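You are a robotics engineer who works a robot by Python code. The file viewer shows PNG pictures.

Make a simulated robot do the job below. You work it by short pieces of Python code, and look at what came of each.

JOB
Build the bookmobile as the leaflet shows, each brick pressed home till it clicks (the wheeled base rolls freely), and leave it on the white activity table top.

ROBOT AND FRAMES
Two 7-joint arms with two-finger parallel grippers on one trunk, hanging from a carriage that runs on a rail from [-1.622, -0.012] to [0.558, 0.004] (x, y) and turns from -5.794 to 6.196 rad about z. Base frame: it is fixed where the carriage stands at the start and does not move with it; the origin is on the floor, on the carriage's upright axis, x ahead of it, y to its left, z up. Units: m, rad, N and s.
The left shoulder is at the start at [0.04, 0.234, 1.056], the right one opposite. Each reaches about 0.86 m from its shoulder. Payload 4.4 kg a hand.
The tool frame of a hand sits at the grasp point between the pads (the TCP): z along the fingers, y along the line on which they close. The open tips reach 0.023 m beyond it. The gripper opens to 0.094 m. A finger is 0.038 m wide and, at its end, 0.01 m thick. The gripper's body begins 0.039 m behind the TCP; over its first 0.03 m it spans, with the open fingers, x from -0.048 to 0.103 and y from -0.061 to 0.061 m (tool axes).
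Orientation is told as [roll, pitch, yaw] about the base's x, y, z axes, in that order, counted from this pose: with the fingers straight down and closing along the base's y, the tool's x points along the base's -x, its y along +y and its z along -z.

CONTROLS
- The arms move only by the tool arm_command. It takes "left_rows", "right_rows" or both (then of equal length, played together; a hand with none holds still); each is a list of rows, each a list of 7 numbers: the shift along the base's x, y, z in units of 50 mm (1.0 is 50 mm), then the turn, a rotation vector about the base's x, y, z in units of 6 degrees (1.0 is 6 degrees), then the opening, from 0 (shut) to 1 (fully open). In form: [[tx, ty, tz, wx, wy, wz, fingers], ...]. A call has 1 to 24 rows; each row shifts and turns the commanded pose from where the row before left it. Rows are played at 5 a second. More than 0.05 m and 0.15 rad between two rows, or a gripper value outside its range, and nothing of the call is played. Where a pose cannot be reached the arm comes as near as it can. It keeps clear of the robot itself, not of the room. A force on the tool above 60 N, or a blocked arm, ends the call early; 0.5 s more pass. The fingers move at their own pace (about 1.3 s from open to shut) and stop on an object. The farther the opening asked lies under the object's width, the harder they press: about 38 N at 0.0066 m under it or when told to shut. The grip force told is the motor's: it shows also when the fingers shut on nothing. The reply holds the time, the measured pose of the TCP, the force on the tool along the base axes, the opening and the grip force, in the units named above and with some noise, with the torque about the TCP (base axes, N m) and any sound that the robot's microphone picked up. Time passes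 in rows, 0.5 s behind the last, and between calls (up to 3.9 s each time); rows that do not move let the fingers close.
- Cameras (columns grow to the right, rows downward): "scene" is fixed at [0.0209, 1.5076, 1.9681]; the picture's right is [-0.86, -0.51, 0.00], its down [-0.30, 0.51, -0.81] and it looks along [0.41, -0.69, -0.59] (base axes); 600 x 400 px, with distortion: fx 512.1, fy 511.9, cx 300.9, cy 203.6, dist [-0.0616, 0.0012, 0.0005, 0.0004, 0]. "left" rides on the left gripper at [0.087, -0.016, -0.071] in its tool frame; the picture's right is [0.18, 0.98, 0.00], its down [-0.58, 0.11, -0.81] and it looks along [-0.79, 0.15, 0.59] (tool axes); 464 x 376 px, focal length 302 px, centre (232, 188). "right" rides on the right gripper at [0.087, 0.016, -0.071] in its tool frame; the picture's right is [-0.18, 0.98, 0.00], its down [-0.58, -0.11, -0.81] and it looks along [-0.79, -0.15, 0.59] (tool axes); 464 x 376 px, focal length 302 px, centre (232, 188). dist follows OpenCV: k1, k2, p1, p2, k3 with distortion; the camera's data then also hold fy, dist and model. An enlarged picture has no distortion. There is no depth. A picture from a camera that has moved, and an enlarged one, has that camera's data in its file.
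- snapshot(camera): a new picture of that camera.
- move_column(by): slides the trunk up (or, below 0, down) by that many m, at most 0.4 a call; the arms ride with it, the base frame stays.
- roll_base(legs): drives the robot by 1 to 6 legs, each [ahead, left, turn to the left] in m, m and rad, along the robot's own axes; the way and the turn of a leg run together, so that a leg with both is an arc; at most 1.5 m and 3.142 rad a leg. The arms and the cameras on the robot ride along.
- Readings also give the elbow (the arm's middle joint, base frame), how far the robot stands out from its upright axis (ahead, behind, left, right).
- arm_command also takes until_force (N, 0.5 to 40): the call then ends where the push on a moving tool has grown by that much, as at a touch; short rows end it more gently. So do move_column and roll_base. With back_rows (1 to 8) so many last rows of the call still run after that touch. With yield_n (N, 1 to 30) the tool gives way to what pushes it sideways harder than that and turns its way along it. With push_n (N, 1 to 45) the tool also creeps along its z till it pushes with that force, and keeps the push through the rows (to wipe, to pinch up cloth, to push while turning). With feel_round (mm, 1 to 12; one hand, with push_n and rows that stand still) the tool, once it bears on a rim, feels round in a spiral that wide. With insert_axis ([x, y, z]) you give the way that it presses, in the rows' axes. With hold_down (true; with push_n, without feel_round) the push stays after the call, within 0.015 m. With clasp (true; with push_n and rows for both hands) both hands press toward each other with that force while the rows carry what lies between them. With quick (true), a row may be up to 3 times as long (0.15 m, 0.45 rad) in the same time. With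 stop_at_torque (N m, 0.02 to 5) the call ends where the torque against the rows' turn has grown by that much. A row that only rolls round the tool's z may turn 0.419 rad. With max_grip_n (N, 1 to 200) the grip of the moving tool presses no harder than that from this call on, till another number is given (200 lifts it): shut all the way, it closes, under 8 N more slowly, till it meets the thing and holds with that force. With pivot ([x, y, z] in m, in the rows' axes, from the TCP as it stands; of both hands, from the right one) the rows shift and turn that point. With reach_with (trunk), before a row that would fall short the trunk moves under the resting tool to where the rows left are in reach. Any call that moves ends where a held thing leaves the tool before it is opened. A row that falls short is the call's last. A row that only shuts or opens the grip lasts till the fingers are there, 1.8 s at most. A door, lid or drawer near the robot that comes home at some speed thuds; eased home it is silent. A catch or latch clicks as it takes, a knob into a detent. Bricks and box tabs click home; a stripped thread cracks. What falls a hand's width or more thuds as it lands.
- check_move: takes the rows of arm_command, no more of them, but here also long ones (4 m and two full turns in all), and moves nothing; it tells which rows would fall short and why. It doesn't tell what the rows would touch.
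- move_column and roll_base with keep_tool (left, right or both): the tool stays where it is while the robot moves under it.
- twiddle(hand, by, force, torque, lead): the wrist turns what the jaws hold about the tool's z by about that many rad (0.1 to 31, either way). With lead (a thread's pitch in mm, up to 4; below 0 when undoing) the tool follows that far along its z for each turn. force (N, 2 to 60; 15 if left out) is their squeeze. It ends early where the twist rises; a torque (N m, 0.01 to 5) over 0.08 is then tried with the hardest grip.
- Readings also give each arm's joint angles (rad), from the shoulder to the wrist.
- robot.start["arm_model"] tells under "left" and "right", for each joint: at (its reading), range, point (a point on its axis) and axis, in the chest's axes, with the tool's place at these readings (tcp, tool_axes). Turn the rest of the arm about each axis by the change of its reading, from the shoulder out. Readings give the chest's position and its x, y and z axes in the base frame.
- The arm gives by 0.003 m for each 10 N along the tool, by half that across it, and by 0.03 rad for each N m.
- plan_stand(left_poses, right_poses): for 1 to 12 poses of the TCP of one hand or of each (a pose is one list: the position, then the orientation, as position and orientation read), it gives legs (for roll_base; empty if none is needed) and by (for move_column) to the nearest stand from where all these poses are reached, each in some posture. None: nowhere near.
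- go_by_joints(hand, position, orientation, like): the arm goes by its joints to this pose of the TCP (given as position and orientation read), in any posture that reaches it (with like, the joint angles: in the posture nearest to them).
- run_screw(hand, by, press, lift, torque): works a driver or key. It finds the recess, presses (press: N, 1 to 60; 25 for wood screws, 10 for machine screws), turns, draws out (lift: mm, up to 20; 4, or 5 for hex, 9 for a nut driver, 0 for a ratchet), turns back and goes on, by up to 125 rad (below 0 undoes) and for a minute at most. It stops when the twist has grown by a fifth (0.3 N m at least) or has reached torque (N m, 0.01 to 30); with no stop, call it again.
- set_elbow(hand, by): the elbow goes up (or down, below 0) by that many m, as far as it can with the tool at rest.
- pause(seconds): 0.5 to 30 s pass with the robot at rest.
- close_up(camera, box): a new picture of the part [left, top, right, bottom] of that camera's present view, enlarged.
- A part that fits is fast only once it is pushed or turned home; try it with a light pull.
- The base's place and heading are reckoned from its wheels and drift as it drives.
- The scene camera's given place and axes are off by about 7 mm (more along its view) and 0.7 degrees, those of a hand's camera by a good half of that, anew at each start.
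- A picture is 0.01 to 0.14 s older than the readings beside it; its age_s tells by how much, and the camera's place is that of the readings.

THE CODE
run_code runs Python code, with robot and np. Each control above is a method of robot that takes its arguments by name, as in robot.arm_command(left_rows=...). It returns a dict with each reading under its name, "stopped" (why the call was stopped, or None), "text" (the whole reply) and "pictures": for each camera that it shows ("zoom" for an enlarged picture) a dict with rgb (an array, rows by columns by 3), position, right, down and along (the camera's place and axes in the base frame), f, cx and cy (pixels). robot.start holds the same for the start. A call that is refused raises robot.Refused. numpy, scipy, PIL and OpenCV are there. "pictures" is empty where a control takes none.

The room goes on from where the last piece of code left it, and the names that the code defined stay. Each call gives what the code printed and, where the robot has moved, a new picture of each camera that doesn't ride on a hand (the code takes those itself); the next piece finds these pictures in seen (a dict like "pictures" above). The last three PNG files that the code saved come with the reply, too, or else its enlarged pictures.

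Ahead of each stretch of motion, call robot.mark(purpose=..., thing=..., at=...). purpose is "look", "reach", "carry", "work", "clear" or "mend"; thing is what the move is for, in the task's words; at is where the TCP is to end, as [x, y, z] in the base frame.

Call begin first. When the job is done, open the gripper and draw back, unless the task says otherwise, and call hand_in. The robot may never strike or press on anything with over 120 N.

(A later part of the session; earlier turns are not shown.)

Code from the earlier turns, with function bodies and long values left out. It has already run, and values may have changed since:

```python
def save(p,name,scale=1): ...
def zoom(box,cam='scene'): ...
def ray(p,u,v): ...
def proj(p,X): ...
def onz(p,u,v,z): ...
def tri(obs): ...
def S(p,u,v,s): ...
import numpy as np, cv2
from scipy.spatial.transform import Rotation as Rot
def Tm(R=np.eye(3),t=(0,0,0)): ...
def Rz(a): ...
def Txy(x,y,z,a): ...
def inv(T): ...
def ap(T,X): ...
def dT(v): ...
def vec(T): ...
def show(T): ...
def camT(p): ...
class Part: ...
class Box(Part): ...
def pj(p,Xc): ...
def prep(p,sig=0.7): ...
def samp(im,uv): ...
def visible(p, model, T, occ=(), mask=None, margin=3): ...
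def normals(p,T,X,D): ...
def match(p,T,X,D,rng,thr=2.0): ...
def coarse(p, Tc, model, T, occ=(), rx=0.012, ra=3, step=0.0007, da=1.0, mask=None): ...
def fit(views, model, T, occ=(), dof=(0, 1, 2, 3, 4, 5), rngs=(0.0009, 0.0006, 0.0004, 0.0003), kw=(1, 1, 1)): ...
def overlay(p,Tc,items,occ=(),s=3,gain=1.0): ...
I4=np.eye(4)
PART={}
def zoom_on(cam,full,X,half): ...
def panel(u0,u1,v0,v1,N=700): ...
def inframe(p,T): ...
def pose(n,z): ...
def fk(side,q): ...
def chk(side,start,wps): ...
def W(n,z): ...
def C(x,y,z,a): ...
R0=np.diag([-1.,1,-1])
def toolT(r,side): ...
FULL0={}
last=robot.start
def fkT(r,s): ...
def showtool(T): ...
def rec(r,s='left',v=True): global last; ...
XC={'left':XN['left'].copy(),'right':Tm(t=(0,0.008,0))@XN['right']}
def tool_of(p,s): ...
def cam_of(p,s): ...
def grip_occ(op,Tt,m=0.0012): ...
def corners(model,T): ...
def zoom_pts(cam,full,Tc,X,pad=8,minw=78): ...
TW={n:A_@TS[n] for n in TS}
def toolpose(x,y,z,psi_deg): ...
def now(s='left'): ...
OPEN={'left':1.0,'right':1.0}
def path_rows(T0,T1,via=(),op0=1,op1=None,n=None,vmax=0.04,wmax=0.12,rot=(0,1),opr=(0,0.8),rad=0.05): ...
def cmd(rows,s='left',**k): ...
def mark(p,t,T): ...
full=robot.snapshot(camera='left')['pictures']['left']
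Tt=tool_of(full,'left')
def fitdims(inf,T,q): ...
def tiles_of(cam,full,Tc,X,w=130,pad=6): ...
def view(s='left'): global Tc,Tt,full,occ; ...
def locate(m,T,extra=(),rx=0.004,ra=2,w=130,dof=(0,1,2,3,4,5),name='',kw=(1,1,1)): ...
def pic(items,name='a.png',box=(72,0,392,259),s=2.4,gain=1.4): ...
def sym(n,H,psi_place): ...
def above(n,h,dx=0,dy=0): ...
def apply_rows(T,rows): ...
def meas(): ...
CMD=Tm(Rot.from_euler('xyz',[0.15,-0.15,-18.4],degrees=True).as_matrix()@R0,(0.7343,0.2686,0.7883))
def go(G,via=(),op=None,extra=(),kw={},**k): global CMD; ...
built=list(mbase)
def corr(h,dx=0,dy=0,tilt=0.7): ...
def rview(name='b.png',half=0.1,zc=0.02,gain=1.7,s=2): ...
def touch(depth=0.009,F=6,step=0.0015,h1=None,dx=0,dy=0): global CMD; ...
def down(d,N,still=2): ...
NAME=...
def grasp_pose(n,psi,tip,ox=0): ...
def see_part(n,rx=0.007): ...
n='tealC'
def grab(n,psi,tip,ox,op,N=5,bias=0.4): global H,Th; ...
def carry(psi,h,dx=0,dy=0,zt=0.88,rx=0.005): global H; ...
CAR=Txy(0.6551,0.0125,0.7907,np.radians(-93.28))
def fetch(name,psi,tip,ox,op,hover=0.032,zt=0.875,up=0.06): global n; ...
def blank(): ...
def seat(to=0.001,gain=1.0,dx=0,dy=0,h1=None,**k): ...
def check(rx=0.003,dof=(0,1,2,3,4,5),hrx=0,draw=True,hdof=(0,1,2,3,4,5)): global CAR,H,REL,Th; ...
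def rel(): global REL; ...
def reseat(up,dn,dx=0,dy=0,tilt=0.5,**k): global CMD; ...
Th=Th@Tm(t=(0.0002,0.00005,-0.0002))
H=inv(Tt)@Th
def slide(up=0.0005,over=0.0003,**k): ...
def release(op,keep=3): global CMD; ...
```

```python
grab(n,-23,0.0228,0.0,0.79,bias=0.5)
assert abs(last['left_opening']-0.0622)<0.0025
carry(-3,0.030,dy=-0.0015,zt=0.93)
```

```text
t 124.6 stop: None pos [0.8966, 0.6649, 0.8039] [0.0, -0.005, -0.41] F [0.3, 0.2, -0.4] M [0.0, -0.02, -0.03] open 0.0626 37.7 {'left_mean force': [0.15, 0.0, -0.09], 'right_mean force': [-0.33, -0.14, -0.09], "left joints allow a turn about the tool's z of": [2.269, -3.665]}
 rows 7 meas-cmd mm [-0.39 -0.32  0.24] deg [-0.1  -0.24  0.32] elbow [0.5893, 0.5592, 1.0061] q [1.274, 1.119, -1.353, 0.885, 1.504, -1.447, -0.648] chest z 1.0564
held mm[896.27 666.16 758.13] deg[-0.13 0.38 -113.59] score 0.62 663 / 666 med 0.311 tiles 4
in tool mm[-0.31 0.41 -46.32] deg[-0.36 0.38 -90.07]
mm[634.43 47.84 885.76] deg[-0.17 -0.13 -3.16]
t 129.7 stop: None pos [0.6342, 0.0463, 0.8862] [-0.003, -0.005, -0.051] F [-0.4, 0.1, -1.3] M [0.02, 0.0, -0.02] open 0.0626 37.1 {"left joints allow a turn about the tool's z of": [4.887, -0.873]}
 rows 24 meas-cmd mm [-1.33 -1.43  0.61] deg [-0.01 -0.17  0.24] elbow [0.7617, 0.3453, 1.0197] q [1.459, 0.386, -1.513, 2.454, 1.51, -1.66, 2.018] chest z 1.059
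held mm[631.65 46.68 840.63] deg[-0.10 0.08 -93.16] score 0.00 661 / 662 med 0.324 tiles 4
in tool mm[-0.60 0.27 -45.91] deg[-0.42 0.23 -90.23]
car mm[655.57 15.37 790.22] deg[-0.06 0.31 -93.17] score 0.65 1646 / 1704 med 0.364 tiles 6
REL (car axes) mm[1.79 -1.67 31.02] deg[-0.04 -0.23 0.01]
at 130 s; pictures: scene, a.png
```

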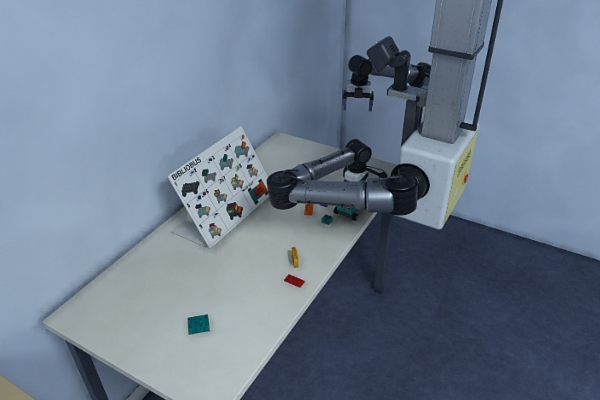

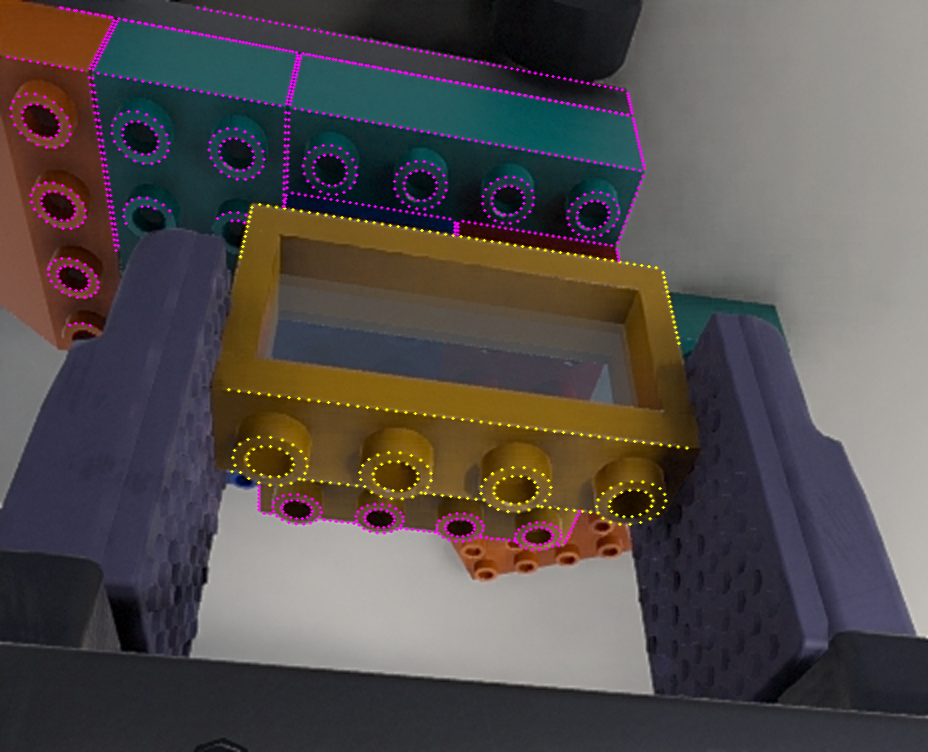

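```python
go(corr(0.0060,dx=0.0005,dy=-0.0018),n=6);check(hdof=None,draw=False)
```

```text
t 131.2 stop: None pos [0.6359, 0.0478, 0.8615] [-0.003, -0.005, -0.051] F [0.2, 0.2, 0.8] M [0.02, 0.01, 0.0] open 0.0626 38.4 {"left joints allow a turn about the tool's z of": [5.061, -1.047]}
 rows 6 meas-cmd mm [ 1.11 -1.35  0.81] deg [-0.15 -0.12  0.23] elbow [0.7573, 0.3519, 1.0045] q [1.412, 0.398, -1.567, 2.449, 1.428, -1.646, 2.0] chest z 1.059
in tool mm[-0.60 0.27 -45.91] deg[-0.42 0.23 -90.23]
car mm[657.37 14.52 790.59] deg[-0.08 0.31 -93.18] score 0.70 1620 / 1655 med 0.339 tiles 9
REL (car axes) mm[-0.28 -0.63 5.69] deg[-0.06 -0.21 -0.01]
at 131 s; pictures: scene, a.png
```

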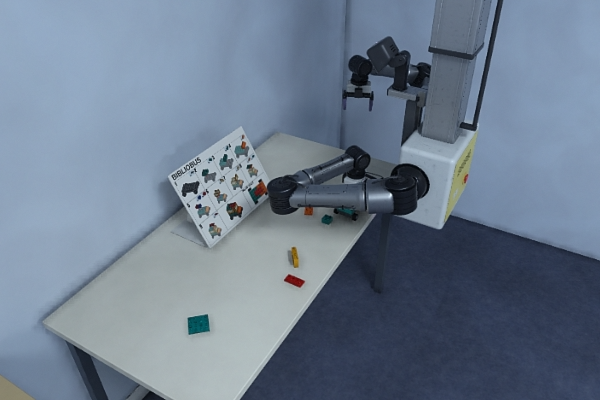

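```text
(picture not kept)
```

```python
seat(dx=-0.0001,dy=0.0002,hdof=None,draw=False)
```

```text
t 132.5 stop: None pos [0.6358, 0.0476, 0.8603] [-0.002, -0.006, -0.053] F [-1.0, 0.1, 9.5] M [-0.2, 0.09, -0.07] open 0.0626 37.8 {'left_mean force': [-1.29, 0.43, 8.71], 'right_mean force': [0.25, 0.31, 0.21], "left joints allow a turn about the tool's z of": [5.061, -1.047]}
 rows 6 meas-cmd mm [ 0.37 -1.31  4.08] deg [-0.29 -0.12  0.14] elbow [0.7543, 0.3515, 1.0004] q [1.408, 0.398, -1.571, 2.447, 1.421, -1.644, 1.997] chest z 1.0591
in tool mm[-0.60 0.27 -45.91] deg[-0.42 0.23 -90.23]
car mm[656.77 13.55 790.67] deg[-0.10 0.28 -93.19] score 0.67 1578 / 1618 med 0.337 tiles 9
REL (car axes) mm[-0.84 0.12 3.97] deg[0.01 -0.20 -0.04]
at 133 s; pictures: scene, a.png
```

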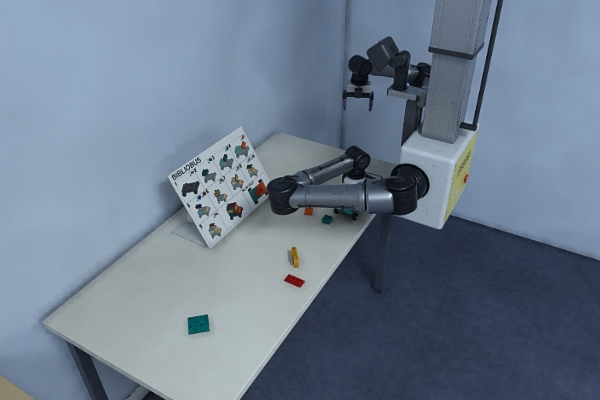

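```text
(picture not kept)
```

```python
reseat(0.0038,0.0038,dx=-0.0001,dy=0.0001,hdof=None,draw=False)
```

```text
t 134.0 stop: None pos [0.634, 0.0465, 0.8595] [0.0, -0.006, -0.053] F [-0.2, 0.3, 8.9] M [-0.23, 0.06, -0.03] open 0.0626 37.9 {'left_mean force': [-1.18, -0.23, 9.19], 'right_mean force': [-0.6, 0.25, -0.1], "left joints allow a turn about the tool's z of": [5.061, -1.047]}
in tool mm[-0.60 0.27 -45.91] deg[-0.42 0.23 -90.23]
car mm[656.15 13.21 790.39] deg[-0.11 0.28 -93.23] score 0.64 1576 / 1620 med 0.344 tiles 9
REL (car axes) mm[-0.93 -0.34 4.02] deg[-0.02 -0.12 -0.06]
at 134 s; pictures: scene, a.png
```

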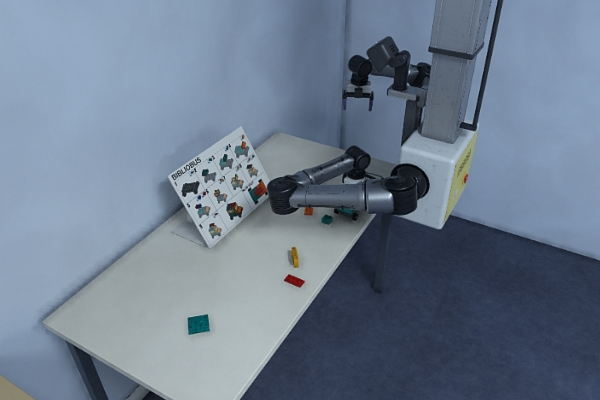

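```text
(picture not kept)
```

```python
fR=robot.snapshot(camera='right')['pictures']['right'];TcR=cam_of(fR,'right');CARR=None
def rcar(held=True):
    global CARR
    p=zoom_on('right',robot.snapshot(camera='right')['pictures']['right'],CAR[:3,3]+[0.004,0,0.025],0.085)
    T0=CAR if CARR is None else CARR
    def oc(T):
        D=T@inv(CAR);return [(q,D@t) for q,t in grip_occ(last['left_opening'],Tt,0.002)]+([(PART[n],D@Th)] if held else [])
    T,sc=coarse(p,TcR,built,T0,oc(T0),rx=0.012 if CARR is None else 0.004,ra=1,step=0.0007)
    T,inf=fit([(p,TcR)],built,T,oc(T),dof=(0,1,2,3,4,5) if CARR is None else (0,1,5));CARR=T;print('car by right cam',show(T),round(sc,2),inf['med']);return p
rcar()
G=corr(REL[2,3]+0.0048,dx=-0.0001,dy=0.0001,tilt=0)
go(G,[CMD[:3,3]+[0,0,0.0048]],n=4,rad=0.0001);check(hdof=None,draw=False);rcar();
```

```text
car by right cam mm[650.30 10.49 792.03] deg[-0.27 -0.05 -92.76] 0.64 0.249
t 135.0 stop: None pos [0.6353, 0.0458, 0.8601] [0.005, -0.005, -0.049] F [0.2, -0.1, -0.7] M [0.01, -0.03, -0.01] open 0.0626 37.7 {"left joints allow a turn about the tool's z of": [5.061, -1.047]}
 rows 4 meas-cmd mm [-0.33 -0.9  -0.04] deg [ 0.05 -0.09  0.14] elbow [0.7574, 0.3467, 1.0027] q [1.414, 0.391, -1.569, 2.442, 1.429, -1.651, 2.0] chest z 1.0589
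in tool mm[-0.60 0.27 -45.91] deg[-0.42 0.23 -90.23]
car mm[656.14 13.54 791.10] deg[-0.13 0.26 -93.36] score 0.64 1593 / 1630 med 0.362 tiles 9
REL (car axes) mm[-0.40 0.42 5.11] deg[-0.02 0.29 0.07]
car by right cam mm[650.48 10.81 792.03] deg[-0.27 -0.05 -92.82] 0.69 0.262
at 135 s; pictures: scene, a.png
```

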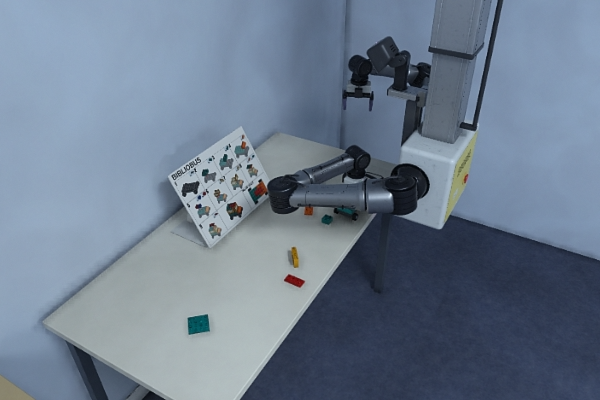

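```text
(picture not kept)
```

```python
seat(dx=0.0003,dy=0.0002,hdof=None,draw=False);rcar();
```

```text
t 136.3 stop: None pos [0.6362, 0.0454, 0.8588] [0.006, -0.005, -0.052] F [-0.8, -0.8, 9.6] M [0.05, 0.07, 0.03] open 0.0626 37.6 {'left_mean force': [-0.87, 0.12, 8.7], 'right_mean force': [-0.02, 0.37, -0.26], "left joints allow a turn about the tool's z of": [5.061, -1.047]}
 rows 6 meas-cmd mm [-0.17 -0.85  2.42] deg [ 0.25 -0.09  0.14] elbow [0.7592, 0.3482, 1.0013] q [1.41, 0.387, -1.571, 2.44, 1.424, -1.651, 2.002] chest z 1.0591
in tool mm[-0.60 0.27 -45.91] deg[-0.42 0.23 -90.23]
car mm[655.32 14.31 790.19] deg[-0.11 0.23 -93.36] score 0.58 1553 / 1590 med 0.37 tiles 9
REL (car axes) mm[1.02 0.23 4.04] deg[-0.03 0.25 0.11]
car by right cam mm[650.37 11.10 792.03] deg[-0.27 -0.05 -92.83] 0.66 0.241
at 136 s; pictures: scene, a.png
```

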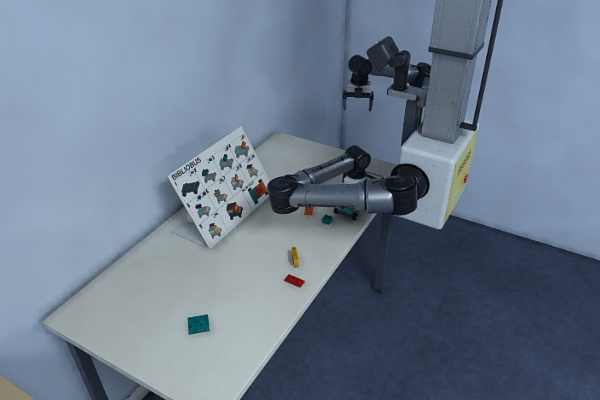

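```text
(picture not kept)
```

```python
zrow=lambda d:[0,0,d/0.05,0,0,0,0]
def hop(up,dx=0,dy=0,tilt=0,**k):
    global CMD
    rows=[zrow(up*0.7),zrow(up*0.3)]+path_rows(CMD,corr(REL[2,3],dx,dy,tilt),(),0,0,n=1)
    cmd(rows);CMD=apply_rows(CMD,rows);check(**k)
hop(0.0046,dx=-0.0001,dy=0.0001,hdof=None,draw=False);rcar();
```

```text
t 137.3 stop: None pos [0.635, 0.0481, 0.8615] [0.005, -0.007, -0.053] F [0.6, 0.1, -0.6] M [-0.04, 0.01, 0.02] open 0.0626 38.0 {"left joints allow a turn about the tool's z of": [5.061, -1.047]}
in tool mm[-0.60 0.27 -45.91] deg[-0.42 0.23 -90.23]
car mm[656.22 15.32 790.06] deg[-0.10 0.32 -93.25] score 0.69 1606 / 1643 med 0.343 tiles 9
REL (car axes) mm[0.11 -0.74 5.63] deg[0.02 0.23 0.08]
car by right cam mm[650.55 11.43 792.03] deg[-0.27 -0.05 -92.84] 0.68 0.257
at 137 s; pictures: scene, a.png
```

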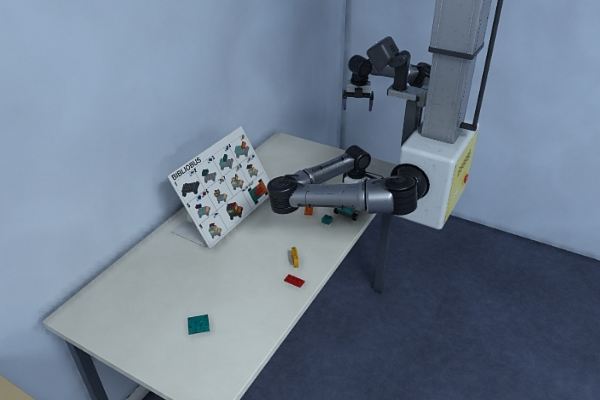

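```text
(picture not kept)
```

```python
def seat2(to=0.0012,dx=0,dy=0,**k):
    global CMD
    d=CAR[:3,:3]@np.array([dx-REL[0,3],dy-REL[1,3],0]);h=REL[2,3];h1=min(h,max(0.0049,h-0.0012))
    rows=[[float(d[0]/0.05),float(d[1]/0.05),float((h1-h)/0.05),0,0,0,0]]+[zrow(float(-(h1-to)*f)) for f in(0.2,0.4,0.4)]+[zrow(0)]*2
    mark('work',NAME[n],above(n,0));cmd(rows);CMD=apply_rows(CMD,rows);check(**k)
seat2(dx=-0.00015,dy=0.0002,hdof=None,draw=False)
```

```text
t 138.5 stop: None pos [0.6357, 0.0467, 0.8587] [0.004, -0.007, -0.053] F [-1.0, 0.2, 4.8] M [-0.02, 0.02, -0.04] open 0.0626 37.8 {'left_mean force': [-0.33, 0.35, 4.55], 'right_mean force': [-0.03, 0.37, 0.23], "left joints allow a turn about the tool's z of": [5.061, -1.047]}
in tool mm[-0.60 0.27 -45.91] deg[-0.42 0.23 -90.23]
car mm[655.92 13.81 790.69] deg[-0.09 0.22 -93.42] score 0.65 1547 / 1580 med 0.365 tiles 9
REL (car axes) mm[-0.08 0.06 3.01] deg[0.01 0.19 0.16]
at 139 s; pictures: scene, a.png
```

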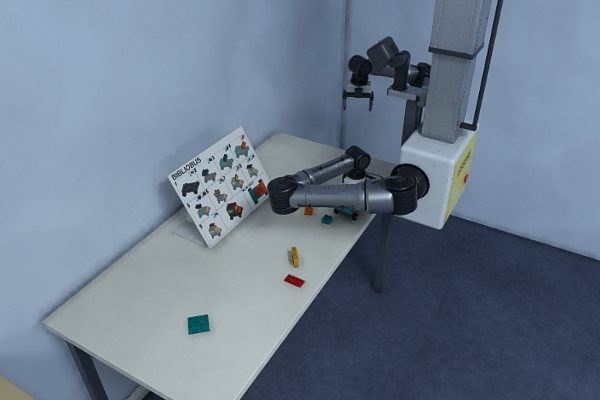

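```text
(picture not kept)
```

```python
r=down(0.0085,5);check(hdof=(0,1,2),draw=False);rview(s=1.5,zc=0.035);
```

```text
t 140.0 stop: None pos [0.6357, 0.0467, 0.8548] [0.002, -0.003, -0.05] F [-4.6, 0.2, 23.5] M [0.03, 0.18, 0.0] open 0.0626 37.9 {'left_mean force': [-4.17, 0.52, 24.0], 'right_mean force': [-0.01, 0.2, -0.26], "left joints allow a turn about the tool's z of": [5.061, -1.047], 'heard': 'click'}
 rows 7 meas-cmd mm [-0.88 -0.7   6.64] deg [0.12 0.03 0.27] elbow [0.7552, 0.3492, 0.9987] q [1.401, 0.394, -1.578, 2.44, 1.412, -1.646, 1.993] chest z 1.0591
held mm[634.31 48.16 809.31] deg[-0.25 0.43 -93.32] score 0.00 575 / 577 med 0.344 tiles 4
in tool mm[-0.51 0.25 -46.00] deg[-0.42 0.23 -90.24]
car mm[656.14 14.84 790.01] deg[-0.18 0.38 -93.39] score 0.66 1482 / 1522 med 0.339 tiles 9
REL (car axes) mm[-0.09 0.18 -0.18] deg[-0.08 0.05 0.07]
at 140 s; pictures: scene, a.png, b.png
```

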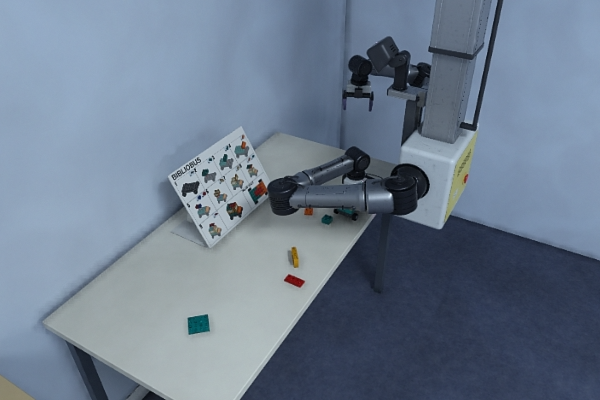

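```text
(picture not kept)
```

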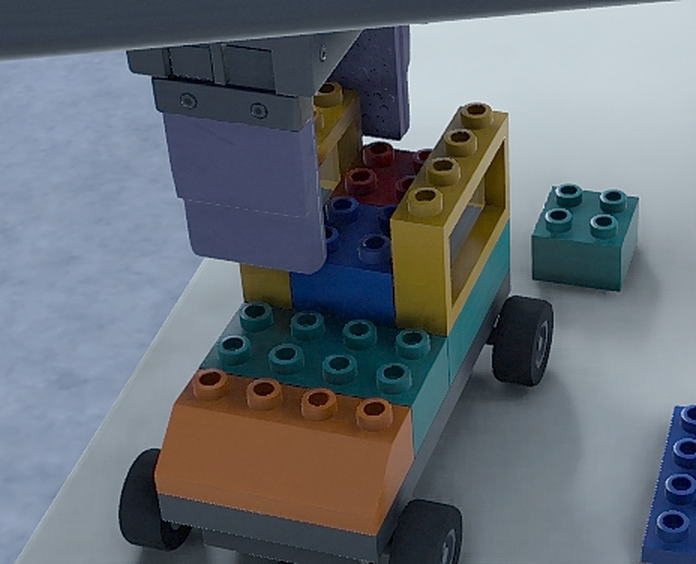

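```python
def fetch(name,psi,tip,ox,op,hover=0.032,zt=0.875,up=0.06,end=0.95,wmax=0.12):
    global n
    n=name;G=grasp_pose(n,psi,hover,ox);mark('reach',NAME[n],grasp_pose(n,psi,tip,ox))
    v=[CMD[:3,3]+[0,0,up],np.r_[G[:2,3],max(zt,G[2,3]+0.04)]];L=up+np.linalg.norm(v[1]-v[0])+v[1][2]-G[2,3];a=0.035/L
    go(G,v,op=op,rot=(a,end),opr=(a,0.75),vmax=0.045,wmax=wmax)
    see_part(n)
release(0.79)
n='winB';G=grasp_pose(n,-142,0.05,0.0015)
rows=path_rows(CMD,G,[CMD[:3,3]+[0,0,0.06],np.r_[G[:2,3],0.89]],0.79,0.86,n=24)
rows=np.array(rows);tot=rows[:,3:6].sum(0);w=np.r_[np.zeros(4),0.4,0.8,np.ones(16),0.8,0.4];rows[:,3:6]=np.outer(w/w.sum(),tot)
print(np.cumsum(rows[:,2])[:7]*50,np.radians(np.abs(rows[:,5]).max()*6));rows=rows.tolist()
t=robot.check_move(left_rows=rows)['text'];print(t);assert 'every row is in reach' in t
mark('reach',NAME[n],grasp_pose(n,-142,0.018,0.0015));cmd(rows);CMD=apply_rows(CMD,rows);print((meas()-CMD)[:3,3]*1e3,last['left_elbow']);see_part(n)
```

```text
t 140.9 stop: None pos [0.6385, 0.0467, 0.8546] [0.002, -0.003, -0.05] F [0.0, 0.0, -0.1] M [0.01, -0.02, 0.0] open 0.0748 0.1 {"left joints allow a turn about the tool's z of": [5.061, -1.047]}
meas-cmd [ 1.62 -0.97 -0.25]
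[ 1.979   7.9158 17.8106 31.658  47.616  55.8584 56.2847] 0.131901585172856
left hand would fall short: row 8, 9, 10, 11, 12, 13, 14, 16 (row 8: joint 4 at its end (1 is at the shoulder); short by 0.023 m and 0.122 rad; another posture of the arm reaches the last pose; with reach_with the robot looks for a place from which the rows are in reach)
Traceback (most recent call last):
  File "code72", line 13, in <module>
    t=robot.check_move(left_rows=rows)['text'];print(t);assert 'every row is in reach' in t
                                                               ^^^^^^^^^^^^^^^^^^^^^^^^^^^^
AssertionError
at 141 s; pictures: scene
```

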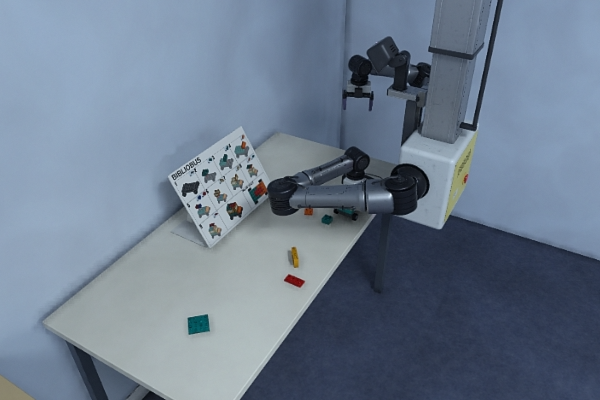

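```python
rows=path_rows(CMD,G,[CMD[:3,3]+[0,0,0.06],[0.735,0.21,0.905],np.r_[G[:2,3],0.885]],0.79,0.86,n=24,rad=0.08)
rows=np.array(rows);tot=rows[:,3:6].sum(0);rows[:,3:6]=np.outer(w/w.sum(),tot)
print(np.cumsum(rows[:,:3],0)[:6]*50);rows=rows.tolist()
t=robot.check_move(left_rows=rows)['text'];print(t);assert 'every row is in reach' in t
mark('reach',NAME[n],grasp_pose(n,-142,0.018,0.0015));cmd(rows);CMD=apply_rows(CMD,rows);print((meas()-CMD)[:3,3]*1e3,last['left_elbow']);see_part(n)
```

```text
[[ 0.      0.      2.025 ]
 [ 0.      0.      8.0998]
 [ 0.      0.     18.2247]
 [ 0.1567  0.2603 32.3801]
 [ 5.1973  8.6294 46.9378]
 [16.004  26.5722 54.0896]]
every row is in reach
t 146.1 stop: None pos [0.6974, 0.3778, 0.8318] [0.005, -0.007, -2.478] F [-0.7, -0.5, -0.3] M [0.01, 0.0, 0.03] open 0.0806 0.0 {"left joints allow a turn about the tool's z of": [1.396, -4.538]}
[-1.5192  0.72    0.5563] [0.467, 0.6063, 1.0389]
winB mm[699.05 379.63 758.18] deg[-0.08 -0.21 -51.90] score 0.69 1065 / 1070 med 0.325 tiles 4
shift [-1.1  1.   0.2]
at 146 s; pictures: scene, a.png
```

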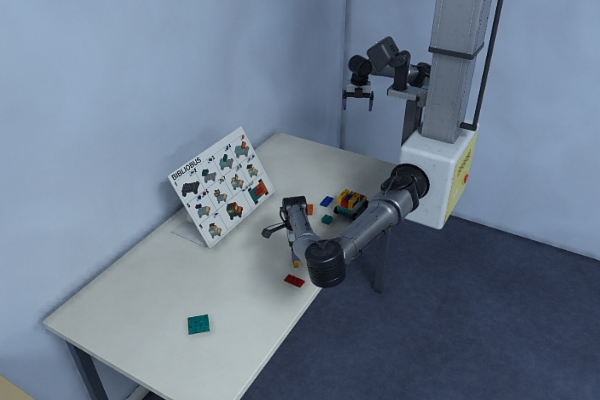

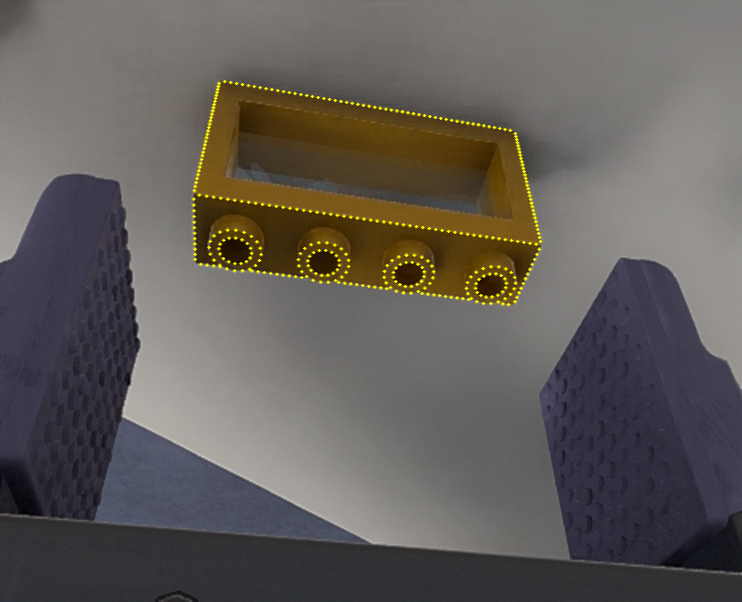

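```python
def carry(psi,h,dx=0,dy=0,zt=0.88,rx=0.005,mid=(),**k):
    global H
    H=sym(n,H,psi);G=above(n,h,dx,dy);print(showtool(G));mark('carry',NAME[n],above(n,0))
    G[:3,:3]=Rot.from_rotvec(np.radians([0.05,0.17,-0.22])).as_matrix()@G[:3,:3]
    go(G,[[*CMD[:2,3],zt]]+[[*p,zt] for p in mid]+[[*G[:2,3],max(zt,G[2,3]+0.03)]],rot=(0.08,0.85),vmax=0.045)
    check(rx=rx,**k)
grab(n,-142,0.019,0.002,0.79,bias=0.5)
assert abs(last['left_opening']-0.0622)<0.0025
_c=CARR.copy();_T=Tt;rcar(False)
CAR=Txy(0.6561,0.0143+CARR[1,3]-0.0112,0.7906,np.radians(-93.35))
carry(-93,0.011,zt=0.925,mid=[(0.725,0.19)],hdof=(0,1,2))
```

```text
t 148.7 stop: None pos [0.6962, 0.3765, 0.8008] [0.003, -0.007, -2.472] F [-0.5, -0.3, 0.4] M [0.02, 0.04, -0.01] open 0.063 38.1 {'left_mean force': [-0.03, -0.09, -0.06], 'right_mean force': [0.09, 0.04, 0.0], "left joints allow a turn about the tool's z of": [1.396, -4.538]}
 rows 7 meas-cmd mm [-2.5  -1.09  0.49] deg [-0.38  0.26  0.3 ] elbow [0.4717, 0.6053, 1.0329] q [1.166, 1.461, -1.482, 2.32, 1.33, -1.372, -1.585] chest z 1.059
held mm[697.97 378.04 758.61] deg[-0.11 -0.24 -51.82] score 0.63 567 / 567 med 0.353 tiles 4
in tool mm[-3.63 0.20 -41.81] deg[0.36 -0.13 89.74]
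car by right cam mm[650.85 11.44 792.03] deg[-0.27 -0.05 -92.89] 0.73 0.279
mm[654.41 -12.78 862.64] deg[-0.13 -0.36 -93.09]
t 152.5 stop: None pos [0.6522, -0.0138, 0.8632] [-0.004, -0.009, -1.624] F [0.0, 0.6, 0.9] M [0.0, 0.0, 0.01] open 0.063 37.5 {"left joints allow a turn about the tool's z of": [3.316, -2.618]}
 rows 17 meas-cmd mm [-2.87 -0.29  0.71] deg [-0.11 -0.11  0.27] elbow [0.7718, 0.2918, 1.0164] q [1.459, 0.237, -1.581, 2.274, 1.464, -1.604, 0.419] chest z 1.0561
held mm[651.12 -8.77 821.82] deg[0.02 0.02 -3.31] score 0.00 528 / 532 med 0.498 tiles 4
in tool mm[-3.83 0.17 -41.64] deg[0.36 -0.13 89.71]
car mm[655.68 13.66 790.82] deg[-0.09 0.03 -93.44] score 0.63 846 / 849 med 0.361 tiles 6
REL (car axes) mm[-1.34 -3.25 11.81] deg[0.07 -0.01 0.13]
at 153 s; pictures: scene, a.png
```

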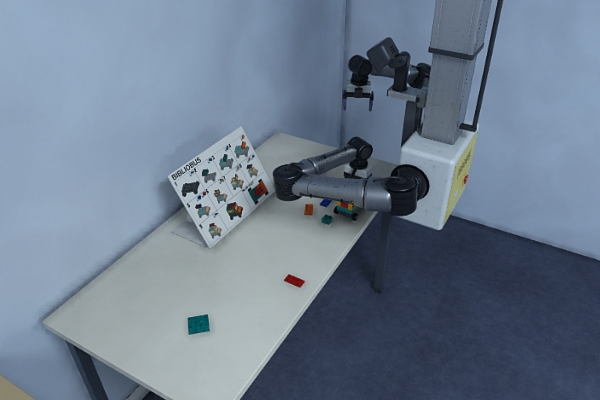

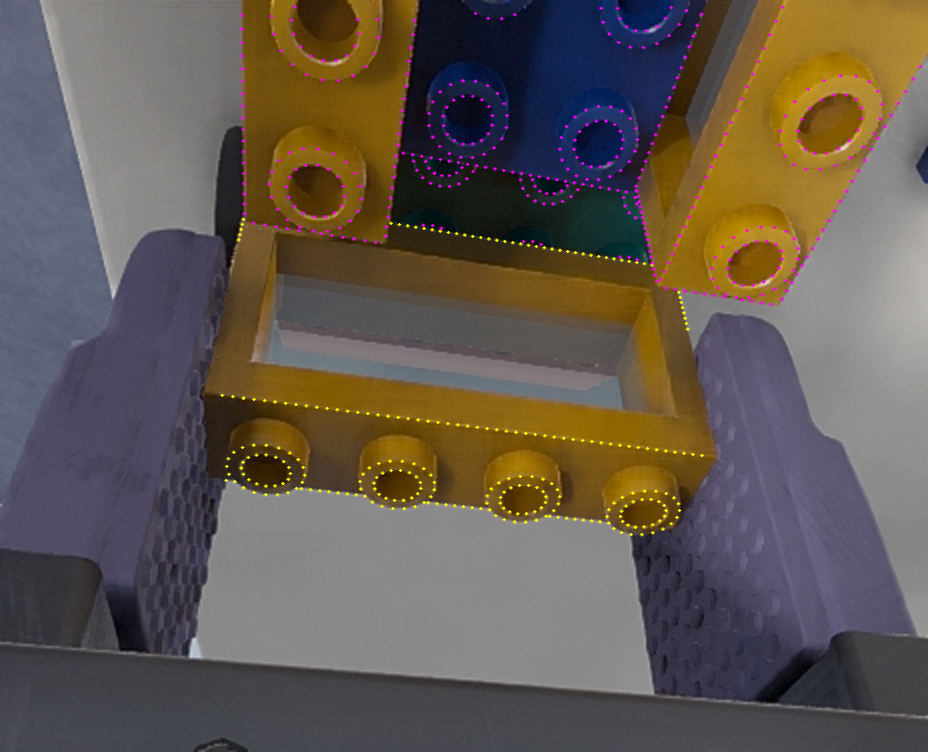

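```python
go(corr(0.0054,tilt=0),n=3);check(hdof=None,draw=False)
```

```text
t 153.4 stop: None pos [0.6564, -0.0139, 0.8572] [-0.003, -0.009, -1.626] F [-0.4, 0.0, 0.0] M [-0.01, 0.02, 0.01] open 0.063 38.0 {"left joints allow a turn about the tool's z of": [3.316, -2.618]}
 rows 3 meas-cmd mm [-1.31  0.7   0.12] deg [-0.18 -0.1   0.31] elbow [0.773, 0.2913, 1.0141] q [1.45, 0.239, -1.592, 2.26, 1.447, -1.599, 0.401] chest z 1.0561
in tool mm[-3.83 0.17 -41.64] deg[0.36 -0.13 89.71]
car mm[656.55 13.75 789.44] deg[-0.27 -0.08 -93.50] score 0.53 790 / 793 med 0.447 tiles 6
REL (car axes) mm[-0.38 1.05 5.14] deg[0.18 -0.04 0.12]
at 153 s; pictures: scene, a.png
```

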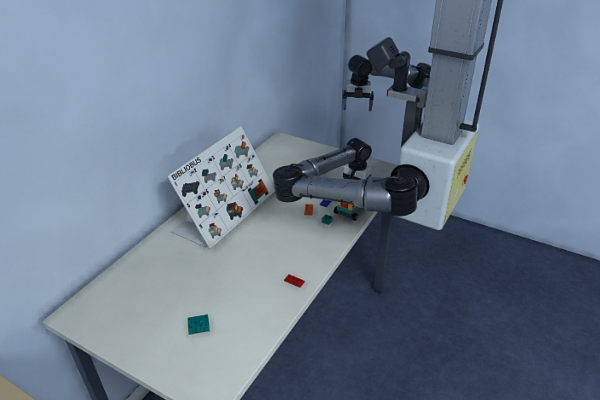

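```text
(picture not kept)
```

```python
seat2(dx=0.0,dy=0.00015,hdof=None,draw=False)
```

```text
t 154.7 stop: None pos [0.655, -0.0145, 0.8543] [-0.003, -0.009, -1.624] F [-0.1, 0.9, 4.3] M [0.04, -0.01, 0.02] open 0.063 37.5 {'left_mean force': [-0.41, 0.41, 3.74], 'right_mean force': [-0.29, 0.29, -0.22], "left joints allow a turn about the tool's z of": [3.316, -2.618]}
in tool mm[-3.83 0.17 -41.64] deg[0.36 -0.13 89.71]
car mm[655.63 13.18 790.09] deg[-0.07 0.01 -93.42] score 0.65 818 / 820 med 0.451 tiles 6
REL (car axes) mm[0.06 0.06 3.26] deg[0.06 -0.08 0.07]
at 155 s; pictures: scene, a.png
```

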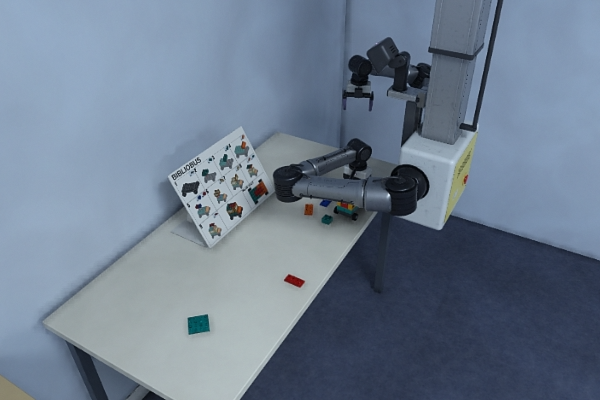

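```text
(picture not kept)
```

```python
r=down(0.0085,5);check(hdof=(0,1,2),draw=False);rview(s=1.5,zc=0.035);
```

```text
t 156.2 stop: None pos [0.6555, -0.0159, 0.8517] [-0.002, -0.009, -1.624] F [-2.2, -0.6, 19.8] M [0.11, -0.06, 0.04] open 0.063 38.0 {'left_mean force': [-2.91, 0.21, 19.81], 'right_mean force': [-0.02, 0.21, -0.01], "left joints allow a turn about the tool's z of": [3.316, -2.618], 'heard': 'click'}
 rows 7 meas-cmd mm [-2.16 -1.08  8.  ] deg [-0.19 -0.24  0.36] elbow [0.775, 0.2926, 1.0044] q [1.44, 0.236, -1.602, 2.26, 1.429, -1.595, 0.407] chest z 1.0562
held mm[653.80 -12.15 810.13] deg[-0.13 -0.13 -3.29] score 0.00 510 / 511 med 0.602 tiles 4
in tool mm[-3.76 0.18 -41.69] deg[0.36 -0.13 89.82]
car mm[655.08 11.94 790.94] deg[-0.13 -0.04 -93.46] score 0.62 780 / 781 med 0.492 tiles 6
REL (car axes) mm[0.14 0.13 -0.03] deg[0.26 -0.08 0.18]
at 156 s; pictures: scene, a.png, b.png
```

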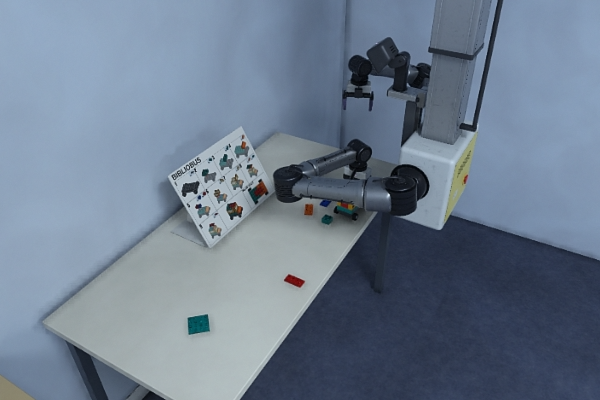

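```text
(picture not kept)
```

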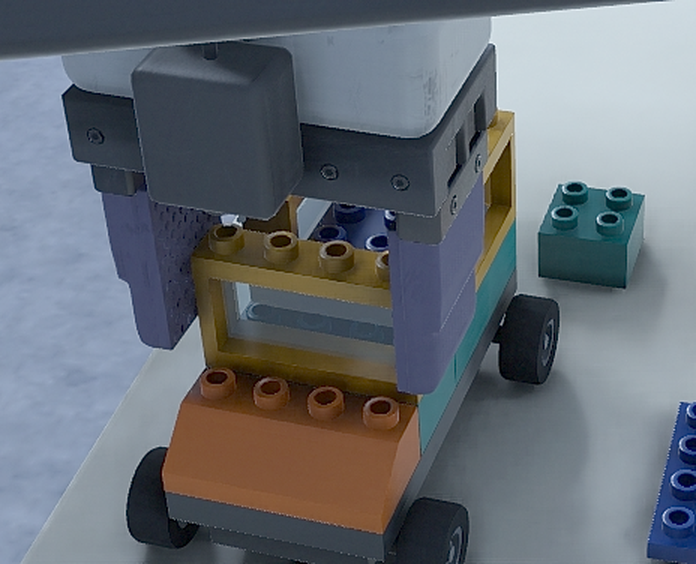

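```python
tl=[]
for op,pics in((0.0939,[FULL0['left',-1],FULL0['left',1]]),(last['left_opening'],None)):
    row=[]
    for i,sy in enumerate((-1,1)):
        c=ap(inv(XC['left']),[[0.019,sy*op/2,0.023]])
        if pics: p=pics[i]
        else:
            uv=pj(full,c)[0];p=zoom([uv[0]-70,uv[1]-57,uv[0]+70,uv[1]+57],'left')
        u,v=pj(p,c)[0];im=cv2.getRectSubPix(p['rgb'],(81,81),(float(u),float(v)));im=cv2.resize(im,None,fx=7,fy=7,interpolation=cv2.INTER_CUBIC);im=np.clip(im*1.5,0,255).astype(np.uint8)
        cv2.circle(im,(283,283),3,(255,255,0),-1)
        for d,col in(((0.001,0,0),(255,0,0)),((0,0.001,0),(0,255,0)),((0,0,0.001),(0,255,255))):
            e=(pj(p,ap(inv(XC['left']),[np.array([0.019,sy*op/2,0.023])+d]))[0]-[u,v])*7;cv2.line(im,(283,283),(int(283+e[0]),int(283+e[1])),col,1)
        row.append(im)
    tl.append(np.hstack(row))
save(np.vstack(tl),'a.png')
```

```text
at 156 s; pictures: a.png
```

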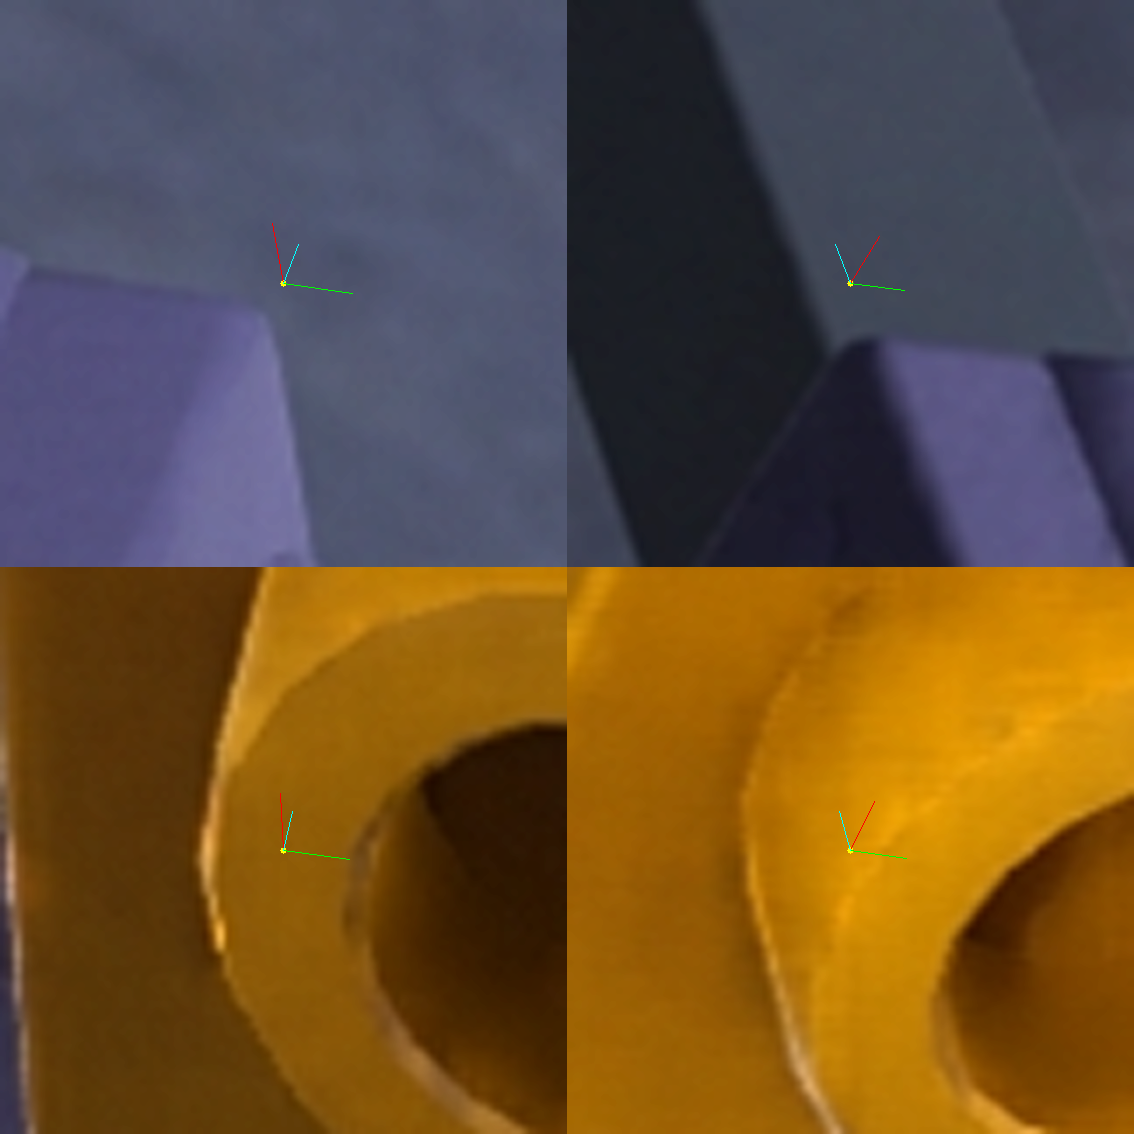

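```python
release(0.79)
n='tplate';G=grasp_pose(n,-47,0.02,0.0);mark('reach',NAME[n],grasp_pose(n,-47,0.001,0))
v=[CMD[:3,3]+[0,0,0.06],[0.72,0.2,0.9],np.r_[G[:2,3],0.835]]
rows=path_rows(CMD,G,v,0.79,0.88,rot=(0.05,0.95),opr=(0.05,0.75),vmax=0.045);print(len(rows),np.linalg.norm(np.array(rows)[:,:3],axis=1).max()*0.05)
print(np.cumsum(np.array(rows)[:,:3],0)[:7]*50)
```

```text
t 157.3 stop: None pos [0.6558, -0.015, 0.8494] [-0.002, -0.009, -1.624] F [0.2, -0.5, 0.4] M [0.03, 0.0, 0.0] open 0.074 0.1 {"left joints allow a turn about the tool's z of": [3.316, -2.618]}
meas-cmd [-1.64 -0.3   0.31]
24 0.04870086719937983
[[  0.       0.       4.0584]
 [  0.       0.      16.2336]
 [  0.2158   0.7202  36.465 ]
 [  5.7827  19.3033  55.1755]
 [ 16.1893  54.0415  57.6926]
 [ 28.9897  96.7705  55.8682]
 [ 42.9538 143.384   53.878 ]]
at 157 s; pictures: scene
```

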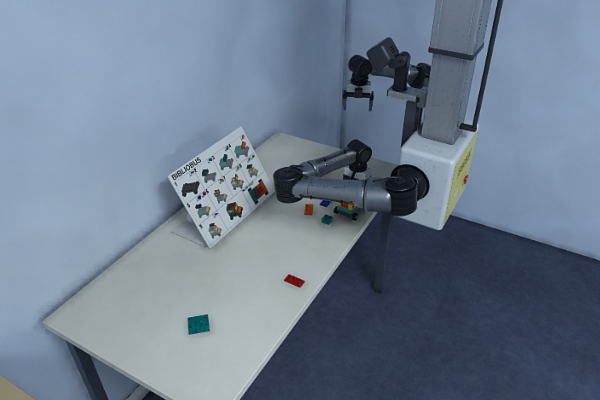

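```python
go(G,v,op=0.88,rot=(0.05,0.95),opr=(0.05,0.75),vmax=0.045);see_part(n)
rview(s=1.5,zc=0.035);
```

```text
t 162.5 stop: None pos [0.811, 0.7705, 0.8011] [0.004, -0.003, -0.825] F [-0.1, 0.4, 1.1] M [0.01, 0.03, -0.01] open 0.0829 0.2 {"left joints allow a turn about the tool's z of": [1.571, -4.363]}
 rows 24 meas-cmd mm [-0.79 -0.18  0.33] deg [-0.01 -0.26  0.06] elbow [0.551, 0.58, 1.0186] q [1.312, 1.246, -1.506, 0.717, 1.656, -1.384, -1.356] chest z 1.0558
tplate mm[811.36 770.97 758.59] deg[0.09 0.15 -137.63] score 0.65 1511 / 1513 med 0.237 tiles 4
shift [-0.4 -0.2  0.6]
at 163 s; pictures: scene, a.png, b.png
```

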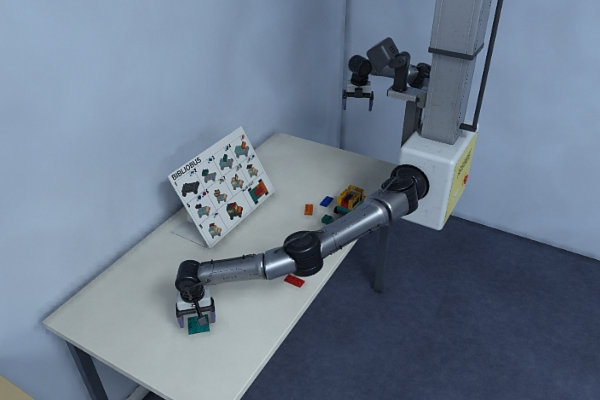

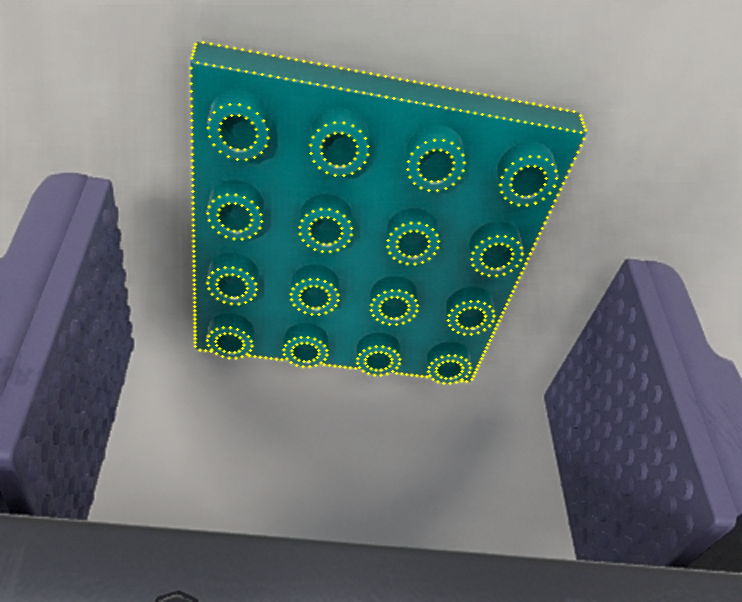

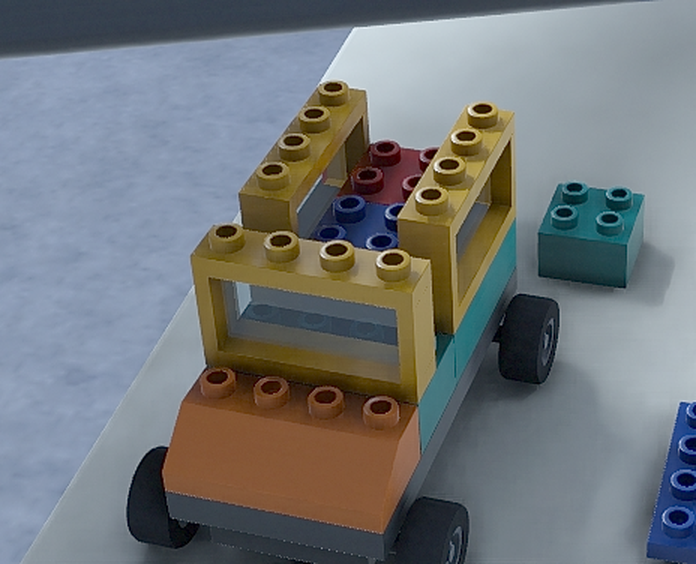

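```python
def lower(psi,tip,ox,op,N=4):
    G=grasp_pose(n,psi,tip,ox);mark('reach',NAME[n],G)
    G=Tm(Rot.from_rotvec(Rot.from_matrix(G[:3,:3]@meas()[:3,:3].T).as_rotvec()).as_matrix()@CMD[:3,:3],CMD[:3,3]+G[:3,3]-Tt[:3,3])
    go(G,op=op,n=N,opr=(0,1))
    view();T=locate([(PART[n],I4)],TW[n],name=n);TW[n]=T;h=Tm(R0)@inv(Tt)@T;print('in tool',show(h));return -h[2,3]-0.023
def shut():
    global H,Th
    cmd([[0,0,0,0,0,0,0]]);view();m=[(PART[n],I4)];Th=locate(m,TW[n],name='held');H=inv(Tt)@Th;print('in tool',show(Tm(R0)@H));pic([(m,Th)],s=1.6)
tip=lower(-47,0.0011,0.0,0.78);print(tip)
if 0.0003<tip<0.0021: shut()
else: blank()
```

```text
t 163.7 stop: None pos [0.8122, 0.7714, 0.7825] [-0.004, -0.002, -0.824] F [0.2, 1.0, -0.3] M [0.0, -0.02, -0.01] open 0.0735 0.1 {"left joints allow a turn about the tool's z of": [1.571, -4.363]}
 rows 4 meas-cmd mm [0.15 0.4  1.21] deg [-0.17 -0.14  0.49] elbow [0.5595, 0.5753, 1.0108] q [1.272, 1.213, -1.501, 0.663, 1.676, -1.363, -1.382] chest z 1.0558
tplate mm[811.46 770.03 758.76] deg[-0.07 0.27 -137.66] score 0.69 1311 / 1312 med 0.248 tiles 4
in tool mm[-0.08 -1.09 -25.44] deg[-0.03 0.43 -90.47]
0.0024398950020854335
at 164 s; pictures: scene, a.png
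```

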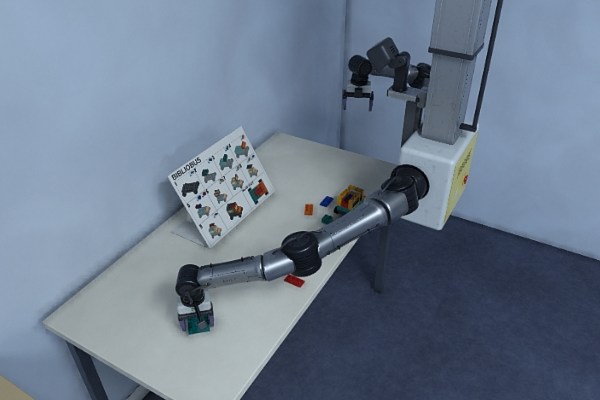

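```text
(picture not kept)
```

```python
def shut(dz=0):
    global H,Th,CMD
    rows=([[0,0,dz/0.05,0,0,0,OPEN['left']]] if dz else [])+[[0,0,0,0,0,0,0]]
    cmd(rows);CMD=apply_rows(CMD,rows);view();m=[(PART[n],I4)];Th=locate(m,TW[n],name='held');H=inv(Tt)@Th;print('in tool',show(Tm(R0)@H));pic([(m,Th)],s=1.6)
shut(-0.0013)
```

```text
t 165.0 stop: None pos [0.8128, 0.7703, 0.7821] [0.0, 0.001, -0.827] F [-1.8, 0.2, 4.1] M [-0.01, -0.06, 0.03] open 0.0628 38.2 {"left joints allow a turn about the tool's z of": [1.571, -4.363]}
held mm[811.28 769.83 758.39] deg[-0.02 0.31 -137.29] score 0.63 1199 / 1204 med 0.284 tiles 4
in tool mm[-0.09 0.15 -24.49] deg[0.07 0.26 -89.90]
at 165 s; pictures: scene, a.png
```

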